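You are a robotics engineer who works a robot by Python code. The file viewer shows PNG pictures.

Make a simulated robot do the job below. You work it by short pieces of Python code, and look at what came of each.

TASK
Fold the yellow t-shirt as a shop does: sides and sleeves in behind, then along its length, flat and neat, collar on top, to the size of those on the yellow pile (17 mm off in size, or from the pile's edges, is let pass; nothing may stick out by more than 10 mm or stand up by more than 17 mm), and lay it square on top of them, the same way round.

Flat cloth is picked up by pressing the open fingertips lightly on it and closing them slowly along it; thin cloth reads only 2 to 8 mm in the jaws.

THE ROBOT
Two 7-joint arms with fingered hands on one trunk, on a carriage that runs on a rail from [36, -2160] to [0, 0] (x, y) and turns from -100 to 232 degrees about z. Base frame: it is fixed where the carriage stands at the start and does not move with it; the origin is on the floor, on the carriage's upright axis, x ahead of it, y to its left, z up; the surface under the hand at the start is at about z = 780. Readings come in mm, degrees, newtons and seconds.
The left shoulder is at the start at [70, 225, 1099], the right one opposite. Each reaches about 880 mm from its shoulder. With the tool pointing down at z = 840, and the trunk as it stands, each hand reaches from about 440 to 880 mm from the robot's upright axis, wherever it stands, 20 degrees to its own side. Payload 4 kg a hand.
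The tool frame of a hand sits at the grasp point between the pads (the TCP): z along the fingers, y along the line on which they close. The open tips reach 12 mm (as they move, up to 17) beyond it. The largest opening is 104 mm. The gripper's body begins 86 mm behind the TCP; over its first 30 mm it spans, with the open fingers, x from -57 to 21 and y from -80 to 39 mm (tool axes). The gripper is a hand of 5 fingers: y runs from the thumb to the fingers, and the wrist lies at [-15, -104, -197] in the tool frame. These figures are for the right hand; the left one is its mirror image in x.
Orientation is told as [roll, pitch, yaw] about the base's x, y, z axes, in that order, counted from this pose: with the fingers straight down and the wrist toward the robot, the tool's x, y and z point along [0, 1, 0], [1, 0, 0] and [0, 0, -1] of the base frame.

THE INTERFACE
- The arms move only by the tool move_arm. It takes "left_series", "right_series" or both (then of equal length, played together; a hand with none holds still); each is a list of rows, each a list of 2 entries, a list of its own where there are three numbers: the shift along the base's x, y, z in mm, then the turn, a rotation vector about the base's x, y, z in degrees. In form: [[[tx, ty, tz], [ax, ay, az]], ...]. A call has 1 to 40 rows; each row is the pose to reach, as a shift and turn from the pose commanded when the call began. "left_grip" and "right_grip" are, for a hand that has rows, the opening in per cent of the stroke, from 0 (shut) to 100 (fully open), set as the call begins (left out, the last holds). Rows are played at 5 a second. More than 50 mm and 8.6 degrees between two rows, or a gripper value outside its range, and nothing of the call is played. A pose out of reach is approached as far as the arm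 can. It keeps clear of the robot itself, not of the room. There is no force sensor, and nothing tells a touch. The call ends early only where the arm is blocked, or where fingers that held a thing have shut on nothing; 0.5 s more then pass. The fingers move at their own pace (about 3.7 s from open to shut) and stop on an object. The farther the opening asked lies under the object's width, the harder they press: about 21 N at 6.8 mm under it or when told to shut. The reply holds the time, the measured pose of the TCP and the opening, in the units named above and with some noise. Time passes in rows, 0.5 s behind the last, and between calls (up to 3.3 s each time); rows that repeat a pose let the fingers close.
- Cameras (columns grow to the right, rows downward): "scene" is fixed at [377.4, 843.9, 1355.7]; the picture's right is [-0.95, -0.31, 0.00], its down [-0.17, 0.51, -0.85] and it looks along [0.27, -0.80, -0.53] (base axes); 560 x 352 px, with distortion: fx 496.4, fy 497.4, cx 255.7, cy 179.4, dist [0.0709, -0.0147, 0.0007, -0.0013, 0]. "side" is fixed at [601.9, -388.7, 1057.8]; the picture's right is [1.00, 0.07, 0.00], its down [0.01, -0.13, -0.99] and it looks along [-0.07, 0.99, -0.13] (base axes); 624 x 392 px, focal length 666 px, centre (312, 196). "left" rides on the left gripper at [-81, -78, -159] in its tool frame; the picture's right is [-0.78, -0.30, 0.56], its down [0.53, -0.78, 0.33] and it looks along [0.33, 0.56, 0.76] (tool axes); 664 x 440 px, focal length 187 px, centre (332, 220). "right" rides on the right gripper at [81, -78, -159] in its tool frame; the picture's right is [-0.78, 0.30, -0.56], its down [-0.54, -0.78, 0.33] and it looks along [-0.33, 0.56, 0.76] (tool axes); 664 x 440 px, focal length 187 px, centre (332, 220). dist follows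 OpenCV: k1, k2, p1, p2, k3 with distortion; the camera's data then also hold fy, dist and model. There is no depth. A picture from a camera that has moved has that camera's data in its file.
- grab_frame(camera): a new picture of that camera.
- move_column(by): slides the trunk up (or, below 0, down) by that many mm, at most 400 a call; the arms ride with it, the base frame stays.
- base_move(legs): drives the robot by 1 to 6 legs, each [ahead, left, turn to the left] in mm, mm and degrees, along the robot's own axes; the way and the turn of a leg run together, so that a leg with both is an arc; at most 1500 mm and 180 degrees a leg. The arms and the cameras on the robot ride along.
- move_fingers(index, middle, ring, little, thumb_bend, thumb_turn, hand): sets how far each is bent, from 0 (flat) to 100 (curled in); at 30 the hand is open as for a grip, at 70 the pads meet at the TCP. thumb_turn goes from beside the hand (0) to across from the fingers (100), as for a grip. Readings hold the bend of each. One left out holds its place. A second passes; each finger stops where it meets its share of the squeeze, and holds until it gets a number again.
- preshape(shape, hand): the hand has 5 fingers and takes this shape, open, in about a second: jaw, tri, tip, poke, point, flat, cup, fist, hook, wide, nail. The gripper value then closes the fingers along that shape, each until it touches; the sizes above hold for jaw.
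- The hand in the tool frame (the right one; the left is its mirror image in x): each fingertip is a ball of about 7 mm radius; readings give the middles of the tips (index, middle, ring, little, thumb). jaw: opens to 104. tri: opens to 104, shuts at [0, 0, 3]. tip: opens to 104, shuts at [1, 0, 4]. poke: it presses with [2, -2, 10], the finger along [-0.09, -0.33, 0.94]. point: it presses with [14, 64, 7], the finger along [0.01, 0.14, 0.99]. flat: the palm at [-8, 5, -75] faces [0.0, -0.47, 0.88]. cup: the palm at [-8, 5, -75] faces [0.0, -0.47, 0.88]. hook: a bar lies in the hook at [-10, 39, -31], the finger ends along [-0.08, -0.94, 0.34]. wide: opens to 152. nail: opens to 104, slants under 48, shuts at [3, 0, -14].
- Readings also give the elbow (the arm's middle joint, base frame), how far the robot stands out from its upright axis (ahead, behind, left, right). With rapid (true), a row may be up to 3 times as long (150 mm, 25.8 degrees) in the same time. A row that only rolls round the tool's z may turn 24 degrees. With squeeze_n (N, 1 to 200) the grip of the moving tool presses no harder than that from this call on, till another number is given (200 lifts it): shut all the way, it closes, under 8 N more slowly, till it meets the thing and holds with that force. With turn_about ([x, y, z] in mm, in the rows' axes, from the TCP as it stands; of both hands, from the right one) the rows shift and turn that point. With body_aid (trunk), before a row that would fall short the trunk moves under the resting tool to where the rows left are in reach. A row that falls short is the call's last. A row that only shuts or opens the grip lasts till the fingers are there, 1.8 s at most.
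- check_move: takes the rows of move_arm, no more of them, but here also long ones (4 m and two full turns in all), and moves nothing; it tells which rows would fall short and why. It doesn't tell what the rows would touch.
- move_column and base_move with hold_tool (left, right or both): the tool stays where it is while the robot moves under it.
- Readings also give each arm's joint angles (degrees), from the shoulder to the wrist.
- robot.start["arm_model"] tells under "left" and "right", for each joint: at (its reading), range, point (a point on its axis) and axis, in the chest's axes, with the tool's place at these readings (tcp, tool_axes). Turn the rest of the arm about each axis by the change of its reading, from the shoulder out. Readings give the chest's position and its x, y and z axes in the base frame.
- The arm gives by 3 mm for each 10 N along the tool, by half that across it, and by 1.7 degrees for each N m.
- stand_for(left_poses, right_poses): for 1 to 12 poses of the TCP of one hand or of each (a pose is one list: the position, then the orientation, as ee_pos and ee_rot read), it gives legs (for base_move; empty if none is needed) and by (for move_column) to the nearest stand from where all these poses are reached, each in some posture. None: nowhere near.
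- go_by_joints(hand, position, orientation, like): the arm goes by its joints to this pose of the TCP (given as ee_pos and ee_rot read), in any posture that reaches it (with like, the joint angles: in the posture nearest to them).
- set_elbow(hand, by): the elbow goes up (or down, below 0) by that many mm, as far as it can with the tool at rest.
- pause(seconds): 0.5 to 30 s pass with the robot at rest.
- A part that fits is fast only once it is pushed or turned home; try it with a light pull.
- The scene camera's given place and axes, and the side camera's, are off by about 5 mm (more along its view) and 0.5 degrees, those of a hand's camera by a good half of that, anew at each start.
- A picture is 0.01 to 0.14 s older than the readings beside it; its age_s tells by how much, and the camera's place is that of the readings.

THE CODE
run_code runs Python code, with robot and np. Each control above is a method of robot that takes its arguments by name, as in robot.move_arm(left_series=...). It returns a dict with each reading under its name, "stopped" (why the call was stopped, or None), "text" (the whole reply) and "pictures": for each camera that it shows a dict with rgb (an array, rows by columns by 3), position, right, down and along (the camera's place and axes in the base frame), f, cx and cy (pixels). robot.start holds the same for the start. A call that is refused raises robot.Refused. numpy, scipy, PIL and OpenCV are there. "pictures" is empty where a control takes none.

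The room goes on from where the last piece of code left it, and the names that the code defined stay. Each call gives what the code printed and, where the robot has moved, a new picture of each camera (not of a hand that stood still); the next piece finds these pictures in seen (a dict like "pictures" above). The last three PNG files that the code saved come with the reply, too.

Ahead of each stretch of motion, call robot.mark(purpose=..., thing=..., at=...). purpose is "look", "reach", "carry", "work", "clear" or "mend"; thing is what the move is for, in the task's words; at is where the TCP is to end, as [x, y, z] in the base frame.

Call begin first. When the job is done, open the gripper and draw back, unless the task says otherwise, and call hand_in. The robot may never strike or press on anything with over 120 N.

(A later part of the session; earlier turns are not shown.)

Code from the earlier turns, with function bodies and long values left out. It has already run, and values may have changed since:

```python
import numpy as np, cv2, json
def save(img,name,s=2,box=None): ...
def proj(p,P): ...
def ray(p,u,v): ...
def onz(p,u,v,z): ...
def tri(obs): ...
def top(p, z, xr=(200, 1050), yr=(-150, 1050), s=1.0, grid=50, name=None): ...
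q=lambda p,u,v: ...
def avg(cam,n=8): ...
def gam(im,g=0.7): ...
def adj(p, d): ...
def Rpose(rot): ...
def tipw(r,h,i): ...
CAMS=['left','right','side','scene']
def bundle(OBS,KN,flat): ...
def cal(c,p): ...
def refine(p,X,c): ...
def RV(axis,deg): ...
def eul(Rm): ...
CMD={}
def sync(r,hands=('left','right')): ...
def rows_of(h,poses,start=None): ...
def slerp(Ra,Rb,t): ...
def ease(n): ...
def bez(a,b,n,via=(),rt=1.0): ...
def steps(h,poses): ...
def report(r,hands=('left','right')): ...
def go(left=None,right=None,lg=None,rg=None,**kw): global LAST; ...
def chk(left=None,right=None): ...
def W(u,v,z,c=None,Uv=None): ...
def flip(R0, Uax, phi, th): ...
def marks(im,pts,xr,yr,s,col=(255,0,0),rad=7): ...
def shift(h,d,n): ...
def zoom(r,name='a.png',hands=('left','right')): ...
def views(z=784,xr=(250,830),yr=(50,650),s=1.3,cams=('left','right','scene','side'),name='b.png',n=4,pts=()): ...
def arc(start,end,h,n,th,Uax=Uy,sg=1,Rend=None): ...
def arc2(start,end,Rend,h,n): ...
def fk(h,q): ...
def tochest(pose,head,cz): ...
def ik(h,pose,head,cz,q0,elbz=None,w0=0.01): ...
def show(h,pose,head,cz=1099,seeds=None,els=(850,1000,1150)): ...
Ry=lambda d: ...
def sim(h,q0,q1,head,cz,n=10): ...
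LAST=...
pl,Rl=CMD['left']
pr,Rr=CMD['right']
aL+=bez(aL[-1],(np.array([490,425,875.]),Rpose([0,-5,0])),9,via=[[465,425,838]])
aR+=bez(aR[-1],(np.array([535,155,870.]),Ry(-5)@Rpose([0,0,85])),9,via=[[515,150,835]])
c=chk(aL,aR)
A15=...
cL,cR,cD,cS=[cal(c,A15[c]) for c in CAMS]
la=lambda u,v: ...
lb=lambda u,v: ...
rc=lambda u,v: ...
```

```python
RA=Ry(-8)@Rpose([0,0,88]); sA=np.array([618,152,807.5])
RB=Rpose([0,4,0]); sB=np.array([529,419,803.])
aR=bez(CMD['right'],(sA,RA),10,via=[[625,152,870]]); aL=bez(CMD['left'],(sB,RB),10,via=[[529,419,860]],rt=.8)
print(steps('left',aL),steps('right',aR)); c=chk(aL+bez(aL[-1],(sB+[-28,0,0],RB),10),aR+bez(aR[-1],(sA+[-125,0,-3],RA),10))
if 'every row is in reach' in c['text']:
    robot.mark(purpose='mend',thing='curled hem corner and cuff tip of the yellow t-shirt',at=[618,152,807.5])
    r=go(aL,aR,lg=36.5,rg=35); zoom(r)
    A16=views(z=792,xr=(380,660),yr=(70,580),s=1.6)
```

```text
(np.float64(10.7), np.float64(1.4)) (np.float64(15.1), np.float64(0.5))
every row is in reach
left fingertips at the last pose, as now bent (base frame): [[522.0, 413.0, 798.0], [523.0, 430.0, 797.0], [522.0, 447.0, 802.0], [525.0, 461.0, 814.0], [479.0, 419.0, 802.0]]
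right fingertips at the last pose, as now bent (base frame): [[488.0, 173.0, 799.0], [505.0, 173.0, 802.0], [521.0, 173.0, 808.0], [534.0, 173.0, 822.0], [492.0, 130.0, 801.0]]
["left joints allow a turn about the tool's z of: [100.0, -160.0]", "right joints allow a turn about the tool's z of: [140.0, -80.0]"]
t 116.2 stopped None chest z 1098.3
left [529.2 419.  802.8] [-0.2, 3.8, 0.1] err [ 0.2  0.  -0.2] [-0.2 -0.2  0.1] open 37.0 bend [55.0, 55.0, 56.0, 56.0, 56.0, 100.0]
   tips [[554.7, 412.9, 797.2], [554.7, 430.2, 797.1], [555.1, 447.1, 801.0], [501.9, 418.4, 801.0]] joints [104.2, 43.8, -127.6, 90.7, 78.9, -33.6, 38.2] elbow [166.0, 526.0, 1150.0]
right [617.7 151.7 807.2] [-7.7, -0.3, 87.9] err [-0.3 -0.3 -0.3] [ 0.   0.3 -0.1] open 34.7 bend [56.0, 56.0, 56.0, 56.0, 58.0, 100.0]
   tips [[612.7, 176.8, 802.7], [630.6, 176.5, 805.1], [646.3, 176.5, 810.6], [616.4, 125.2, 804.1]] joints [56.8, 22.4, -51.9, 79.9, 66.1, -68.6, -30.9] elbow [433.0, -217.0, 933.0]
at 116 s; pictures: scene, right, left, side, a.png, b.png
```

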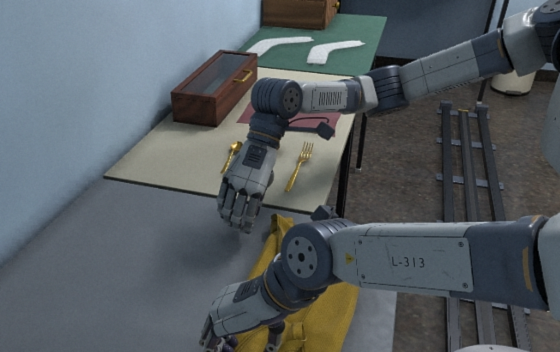

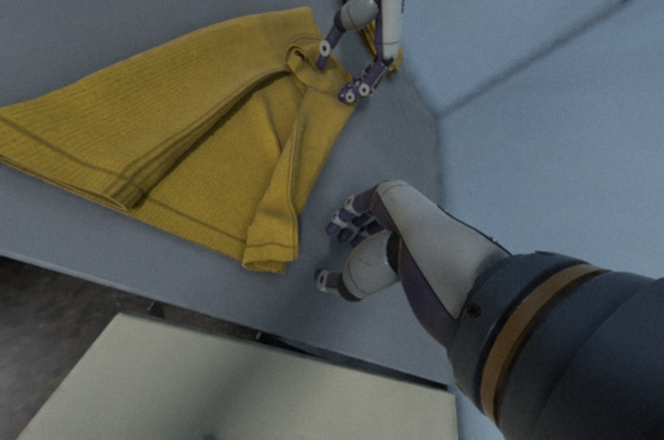

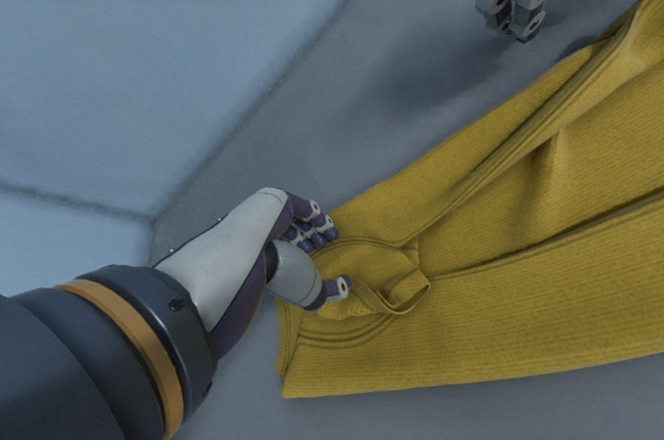

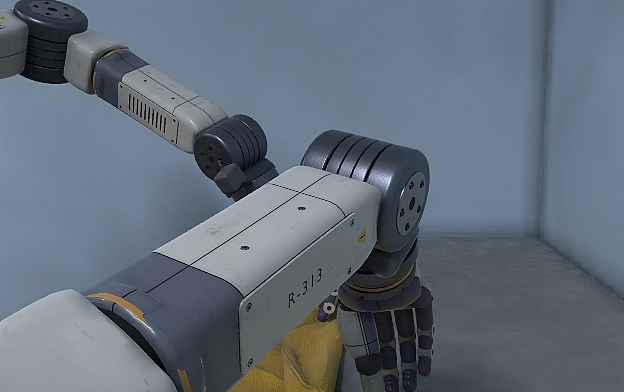

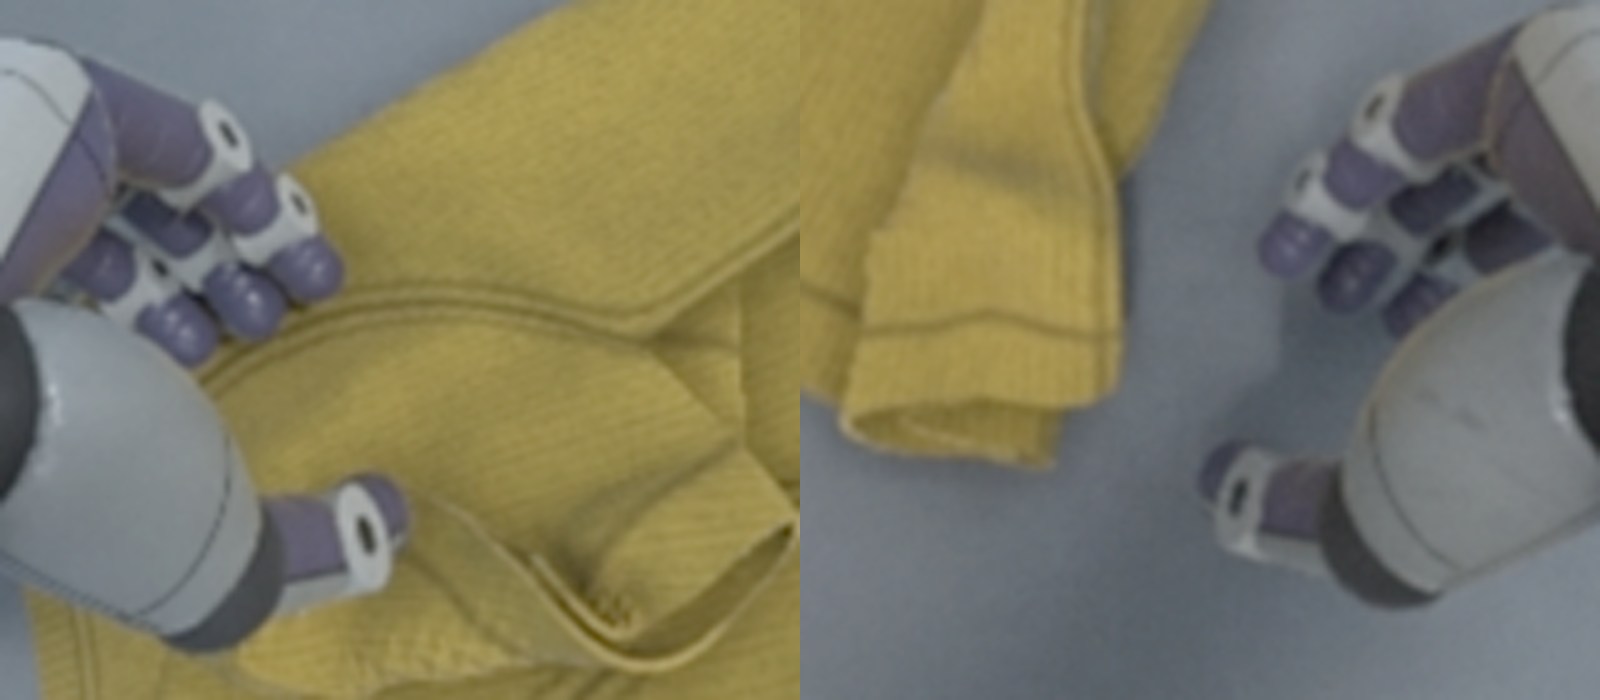

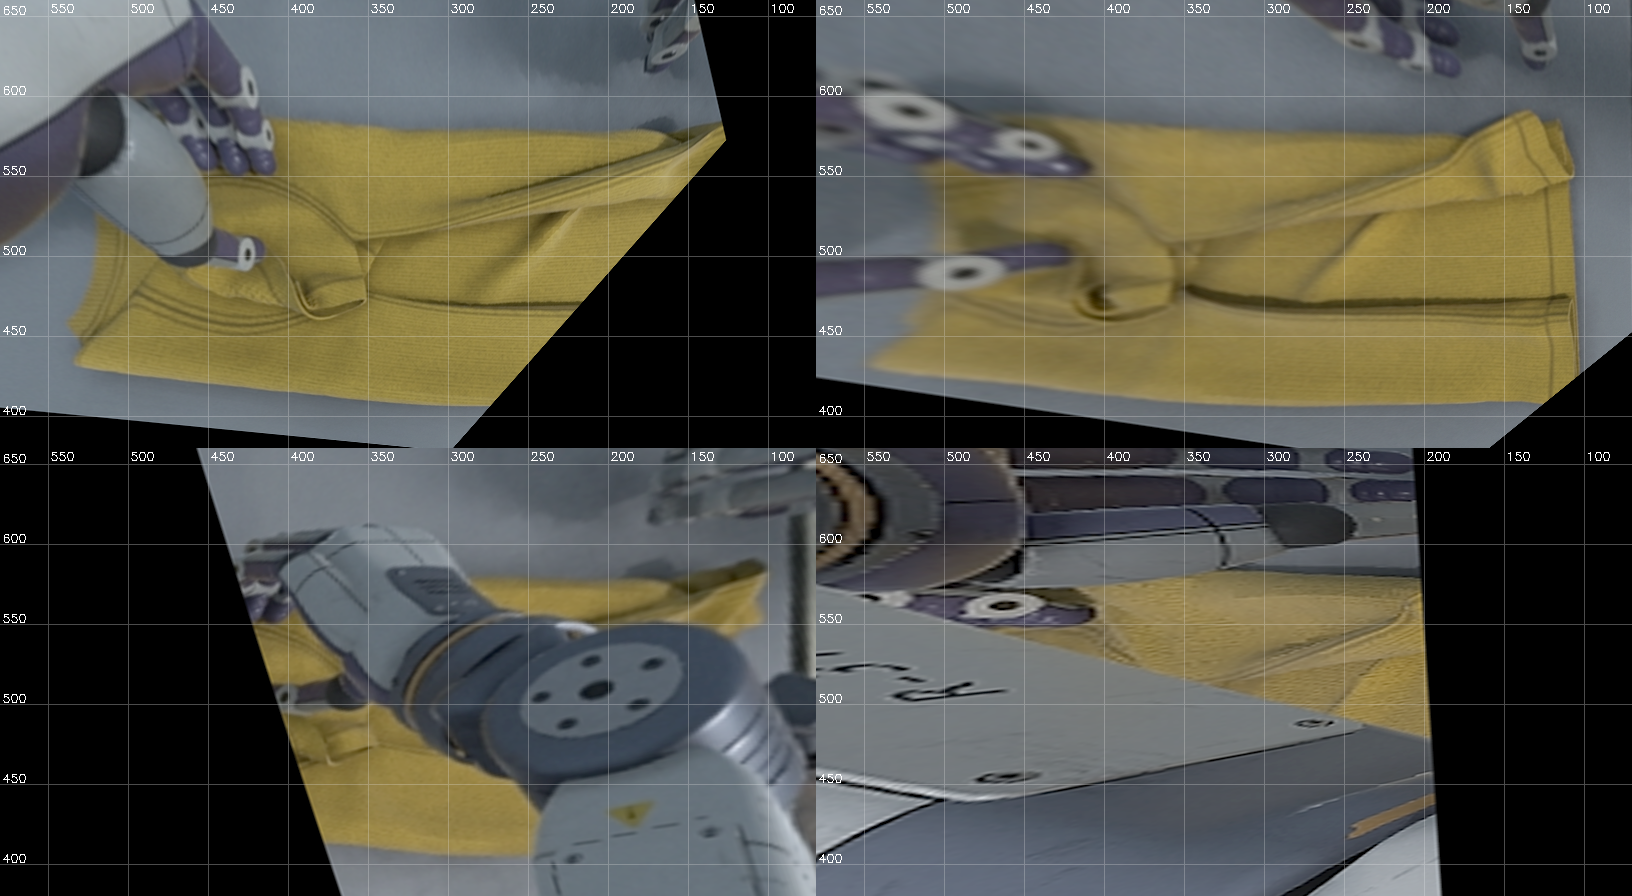

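```python
RB=Rpose([0,3,0]); pB=sB+[0,0,-3.3]
r=go(bez(CMD['left'],(pB,RB),2),bez(CMD['right'],(sA+[-14,7,0],RA),2))
aL=[(pB+[-14*f,0,0],RB) for f in [.3,.5,.7,.88,1,1,1]]
aR=bez(CMD['right'],(np.array([553,159,807.5]),RA),7)
robot.mark(purpose='mend',thing='curled hem corner and cuff tip of the yellow t-shirt',at=[497,159,805])
r=go(aL,aR,lg=66); zoom(r)
A17=views(z=792,xr=(380,660),yr=(70,580),s=1.6)
```

```text
["left joints allow a turn about the tool's z of: [10.0, -160.0]", "right joints allow a turn about the tool's z of: [130.0, -90.0]"]
t 117.1 stopped None chest z 1098.6
left [528.8 418.7 800.4] [0.0, 3.2, 0.0] err [-0.2 -0.3  0.7] [ 0.   0.2 -0. ] open 37.2 bend [55.0, 55.0, 56.0, 56.0, 56.0, 100.0]
   tips [[554.3, 412.6, 795.1], [554.3, 429.9, 795.0], [554.8, 446.8, 798.9], [501.5, 418.2, 798.3]] joints [101.3, 45.4, -123.4, 91.1, 75.6, -35.4, 38.6] elbow [161.0, 531.0, 1137.0]
right [603.5 159.  807.5] [-7.8, -0.3, 87.9] err [-0.5  0.   0. ] [ 0.   0.2 -0.1] open 34.7 bend [56.0, 56.0, 56.0, 56.0, 58.0, 100.0]
   tips [[598.5, 184.1, 803.0], [616.4, 183.8, 805.4], [632.1, 183.8, 810.9], [602.2, 132.5, 804.4]] joints [56.1, 22.3, -52.5, 82.5, 64.6, -68.7, -28.1] elbow [431.0, -216.0, 930.0]
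["left joints allow a turn about the tool's z of: [10.0, -170.0]", "right joints allow a turn about the tool's z of: [110.0, -150.0]"]
t 119.0 stopped None chest z 1098.5
left [514.8 419.2 800. ] [0.0, 3.1, 0.1] err [-0.2  0.2  0.3] [-0.   0.1  0.1] open 37.2 bend [57.0, 57.0, 60.0, 60.0, 56.0, 100.0]
   tips [[539.5, 413.6, 796.5], [539.6, 429.1, 795.1], [534.7, 447.3, 799.0], [491.4, 419.0, 799.7]] joints [101.7, 47.6, -123.6, 94.3, 73.1, -35.8, 40.6] elbow [149.0, 538.0, 1137.0]
right [553.  159.1 807.3] [-7.7, -0.3, 87.9] err [ 0.   0.1 -0.2] [ 0.   0.3 -0.1] open 34.7 bend [56.0, 56.0, 56.0, 56.0, 58.0, 100.0]
   tips [[548.0, 184.2, 802.8], [565.9, 183.9, 805.2], [581.6, 183.9, 810.7], [551.7, 132.6, 804.2]] joints [52.7, 24.5, -53.6, 93.9, 60.5, -70.1, -19.5] elbow [422.0, -232.0, 916.0]
at 119 s; pictures: scene, right, left, side, a.png, b.png
```

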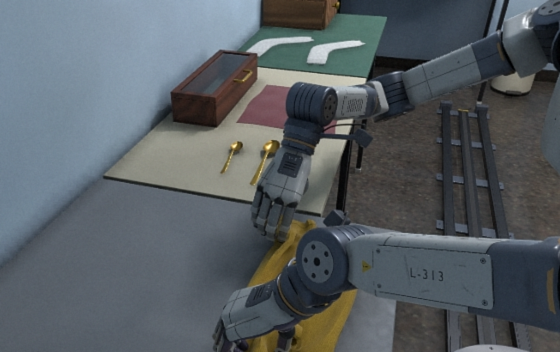

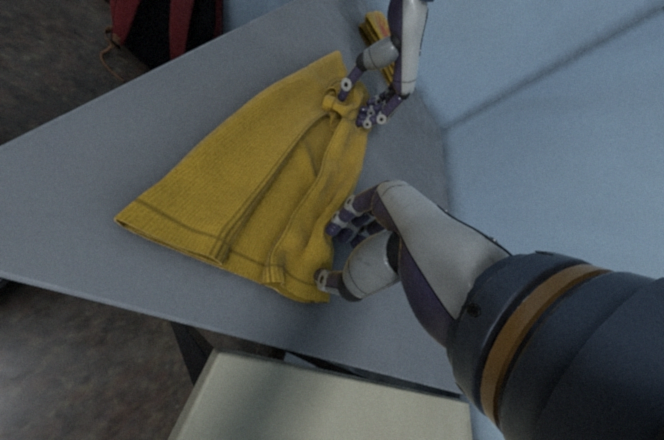

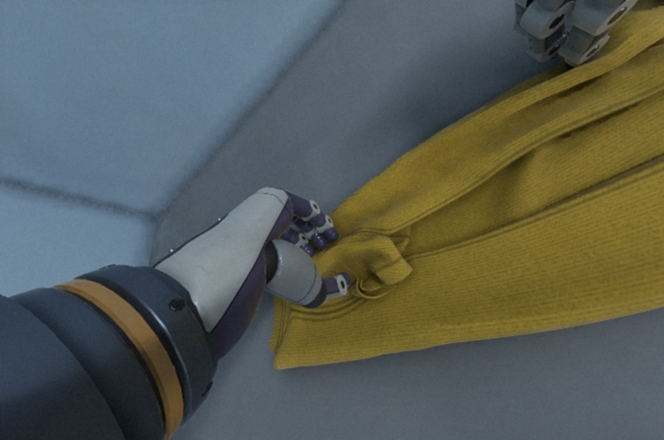

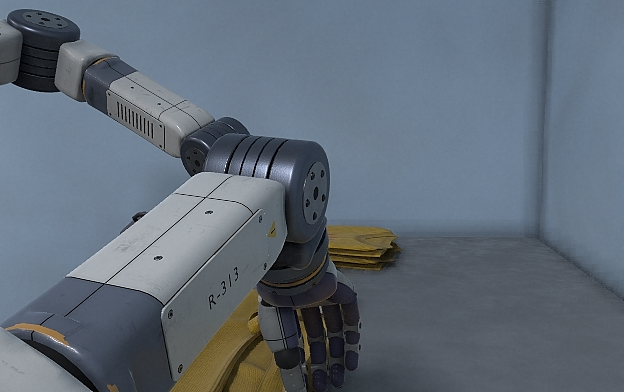

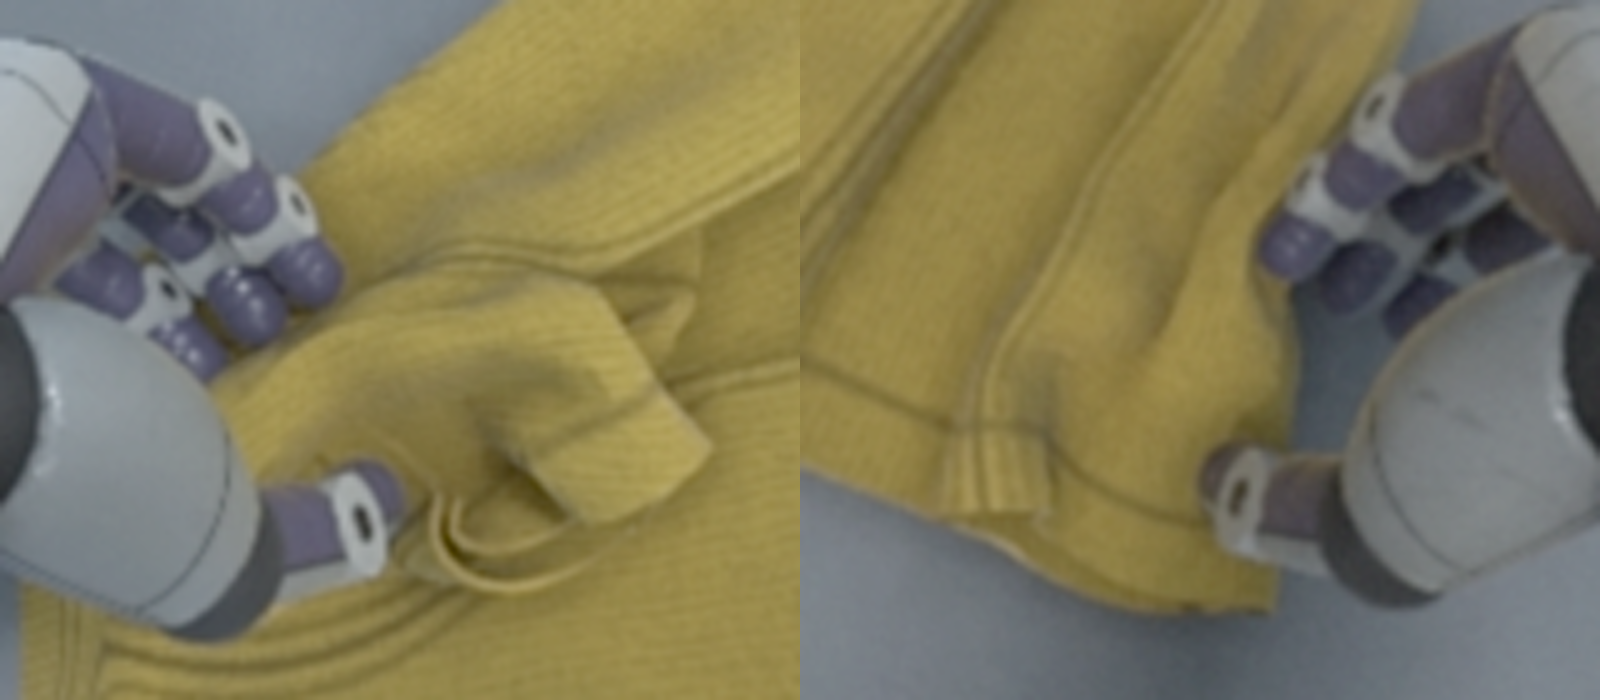

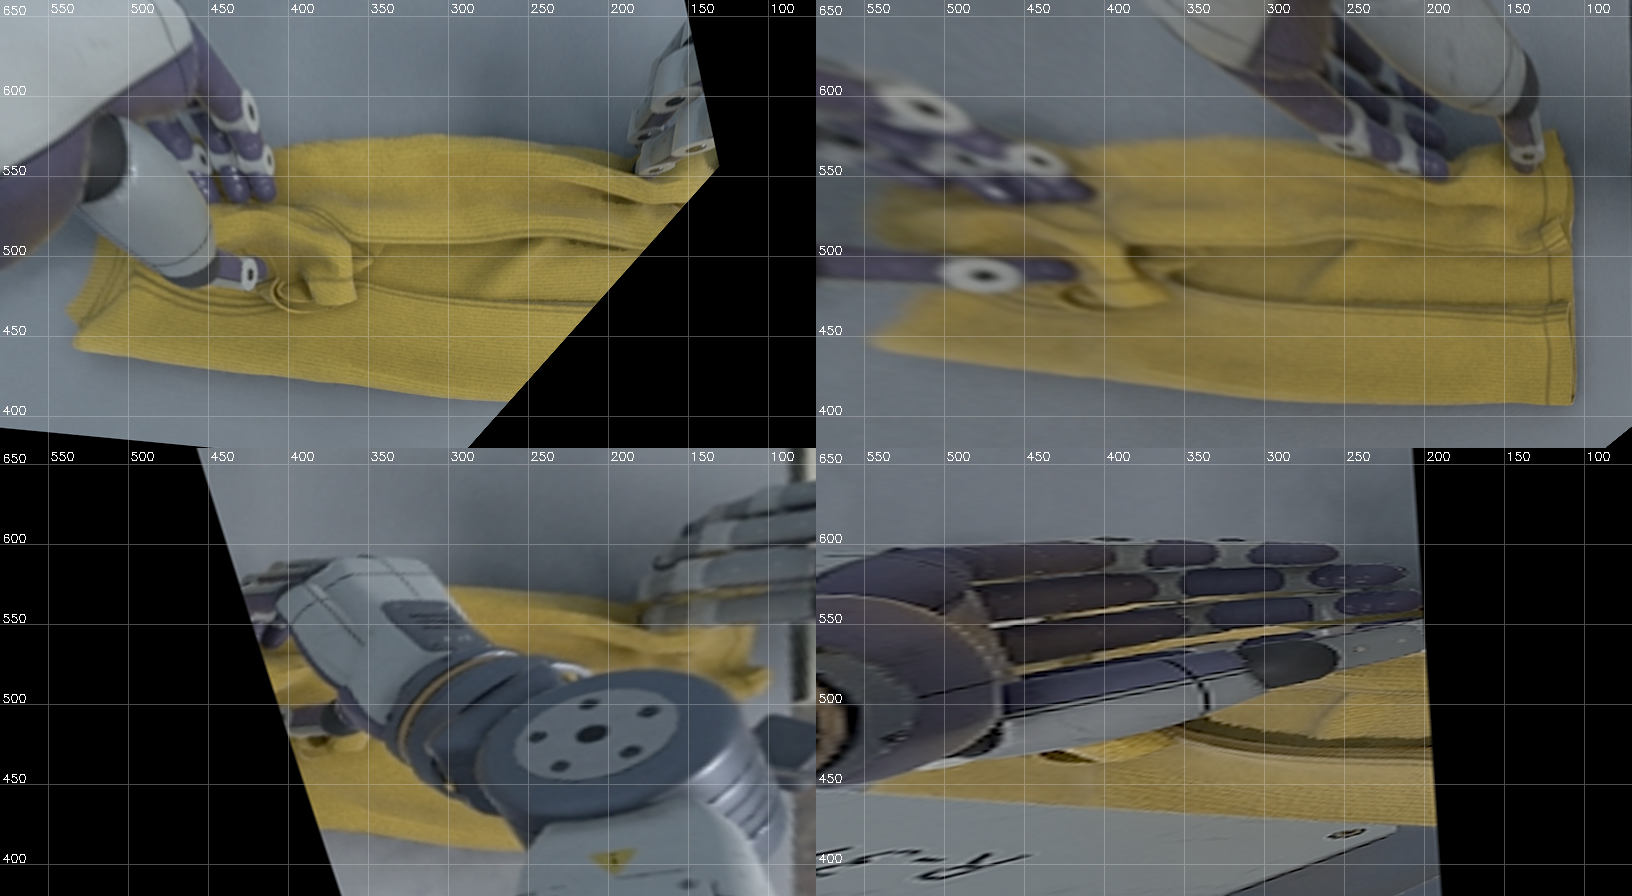

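```python
print(LAST['text'])
r=robot.pause(seconds=0.5); LAST=r; report(r); print(r['left_fingertips'])
zoom(r)
```

```text
clock: 119.0
left_ee_pos: [514.8, 419.2, 800.0]
left_ee_rot: [0.0, 3.1, 0.1]
left_opening: 37.2
left_shape: jaw
left_bend: [57.0, 57.0, 60.0, 60.0, 56.0, 100.0]
left_fingertips: [[-5.6, 24.8, 2.2], [9.9, 25.0, 3.6], [28.1, 20.0, -0.1], [42.6, 23.1, -11.7], [-0.2, -23.3, 1.6]]
left_joint angles: [101.7, 47.6, -123.6, 94.3, 73.1, -35.8, 40.6]
left_elbow: [149.0, 538.0, 1137.0]
right_ee_pos: [553.0, 159.1, 807.3]
right_ee_rot: [-7.7, -0.3, 87.9]
right_opening: 34.7
right_shape: jaw
right_bend: [56.0, 56.0, 56.0, 56.0, 58.0, 100.0]
right_fingertips: [[6.5, 24.9, 3.8], [-11.6, 25.2, 3.8], [-27.9, 25.9, 0.5], [-42.5, 27.8, -11.6], [0.7, -26.5, 2.9]]
right_joint angles: [52.7, 24.5, -53.6, 93.9, 60.5, -70.1, -19.5]
right_elbow: [422.0, -232.0, 916.0]
left joints allow a turn about the tool's z of: [10.0, -170.0]
right joints allow a turn about the tool's z of: [110.0, -150.0]
trunk travel left (down, up): [-593.0, 347.0]
robot x, y, heading: [1.8, 0.3, 18.1]
stands out: [690.0, 820.0, 540.0, 2310.0]
chest position: [0.0, -0.2, 1098.5]
chest axes: [[0.9506, 0.3105, 0.0001], [-0.3105, 0.9506, 0.0001], [-0.0001, -0.0001, 1.0]]
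t 119.8 stopped None chest z 1098.5
left [515.  419.  800.3] [0.0, 3.1, 0.1] err [0.  0.  0.6] [-0.   0.1  0.1] open 31.9 bend [57.0, 57.0, 61.0, 61.0, 58.0, 100.0]
   tips [[538.7, 412.3, 795.3], [538.1, 430.0, 795.2], [533.8, 446.4, 799.5], [491.4, 418.7, 798.9]] joints [101.8, 47.6, -123.6, 94.3, 73.1, -35.8, 40.6] elbow [149.0, 538.0, 1137.0]
right [552.9 159.  807.4] [-7.7, -0.4, 87.9] err [-0.1  0.  -0.1] [ 0.1  0.3 -0.1] open 34.7 bend [56.0, 56.0, 56.0, 56.0, 58.0, 100.0]
   tips [[547.9, 184.1, 802.9], [565.8, 183.8, 805.4], [581.5, 183.8, 810.8], [551.6, 132.6, 804.2]] joints [52.7, 24.5, -53.6, 93.9, 60.5, -70.1, -19.5] elbow [422.0, -232.0, 916.0]
[[-6.7, 23.9, 3.7], [11.0, 23.4, 3.8], [27.4, 18.9, -0.2], [43.5, 21.0, -12.7], [-0.3, -23.5, 2.7]]
at 120 s; pictures: scene, left, side, a.png
```

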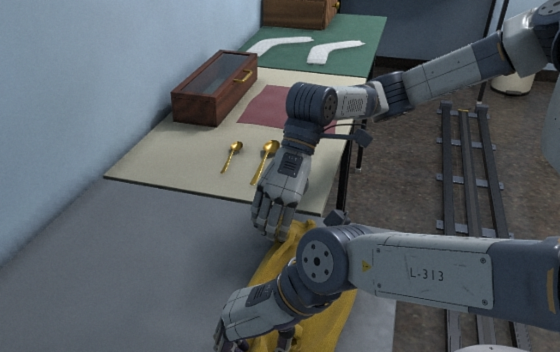

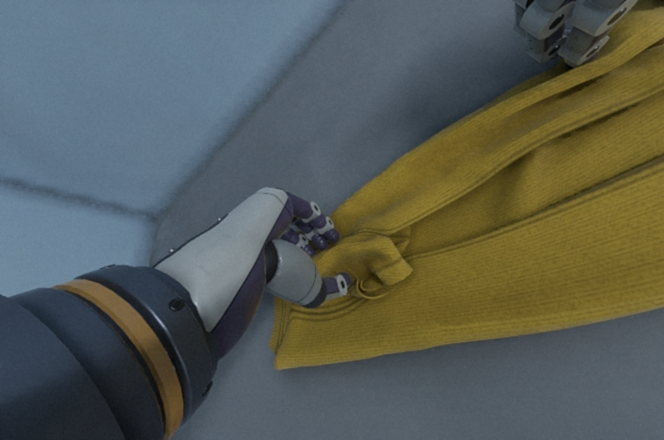

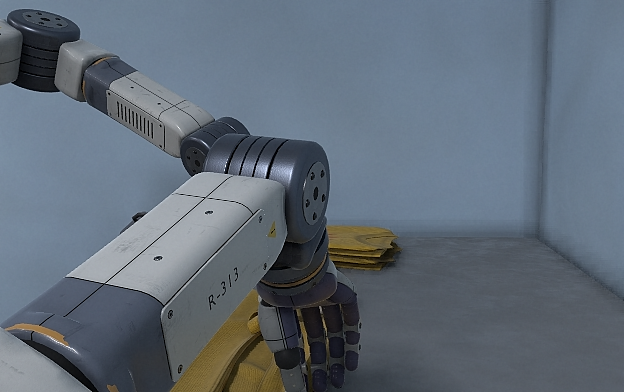

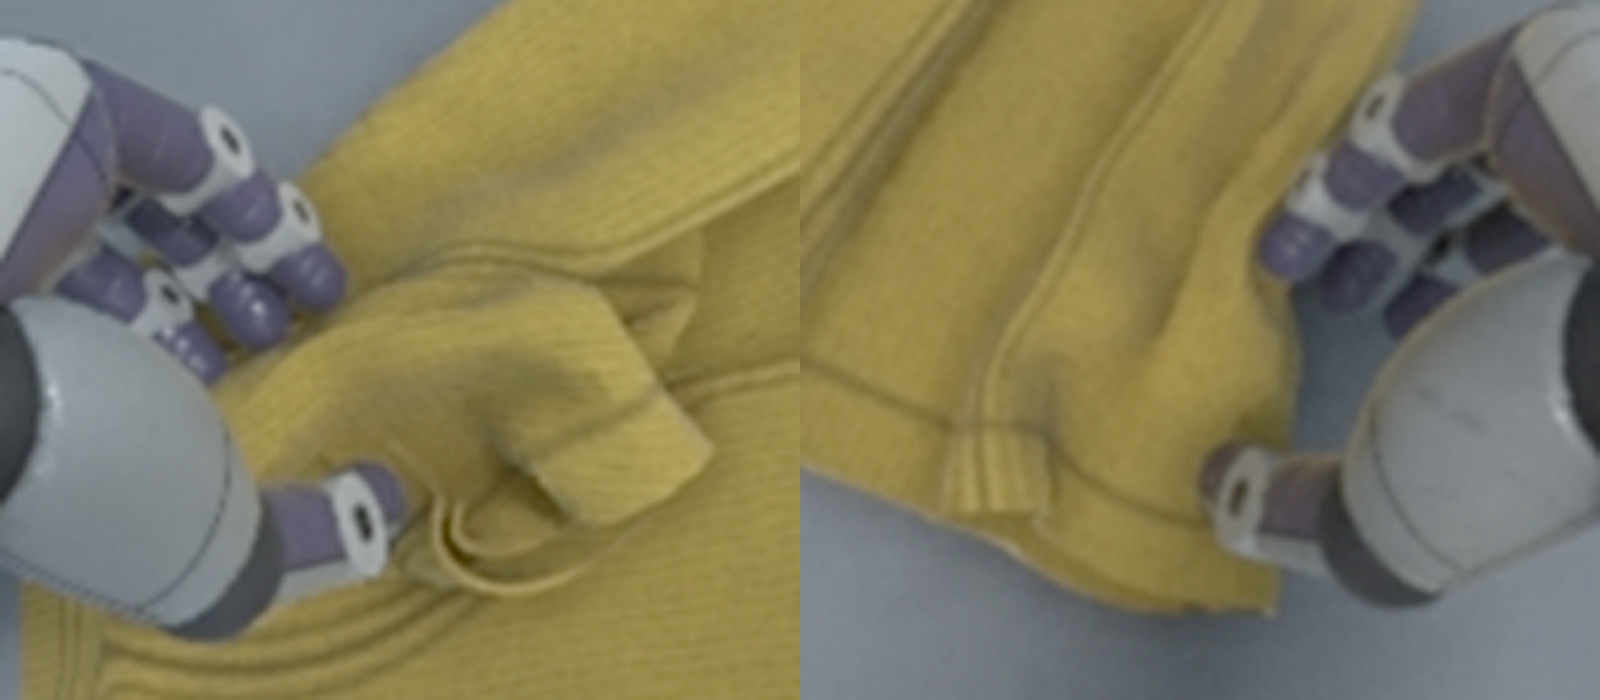

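```python
robot.mark(purpose='mend',thing='gathered far side of the yellow t-shirt',at=[515,420,850])
pl,Rl=CMD['left']; pr,Rr=CMD['right']
aL=[(pl+[0,0,6],Rl)]+bez((pl+[0,0,6],Rl),(np.array([505,425,855.]),Rpose([0,0,0])),6)
aR=[(pr+[4,0,3],Rr)]+bez((pr+[4,0,3],Rr),(np.array([565,165,860.]),Rpose([0,0,88])),6)
r=go(aL,aR,lg=66)
A18=views(z=792,xr=(380,660),yr=(70,580),s=1.6)
save(gam(A18['left']['rgb']),'a.png',4,(270,20,664,400))
save(gam(A18['right']['rgb']),'c.png',6,(130,45,380,315))
```

```text
["left joints allow a turn about the tool's z of: [170.0, -160.0]", "right joints allow a turn about the tool's z of: [100.0, -90.0]"]
t 121.7 stopped None chest z 1097.9
left [504.8 425.  855.3] [0.0, 0.2, 0.0] err [-0.2  0.   0.3] [0.  0.2 0. ] open 68.8 bend [44.0, 43.0, 43.0, 45.0, 43.0, 100.0]
   tips [[546.3, 419.2, 850.3], [547.1, 436.2, 851.8], [546.6, 452.9, 855.3], [462.5, 426.5, 852.1]] joints [108.5, 52.5, -123.1, 100.0, 74.7, -38.7, 39.1] elbow [118.0, 548.0, 1157.0]
right [564.6 164.6 859.5] [-0.1, 0.2, 88.0] err [-0.4 -0.4 -0.5] [-0.2 -0.1  0. ] open 34.7 bend [56.0, 56.0, 56.0, 56.0, 58.0, 100.0]
   tips [[559.0, 189.7, 855.6], [577.1, 189.4, 855.6], [593.4, 189.5, 859.0], [563.0, 138.1, 856.7]] joints [59.5, 21.3, -50.1, 86.5, 70.3, -77.9, -20.3] elbow [441.0, -208.0, 945.0]
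at 122 s; pictures: scene, right, left, side, b.png, a.png, c.png
```

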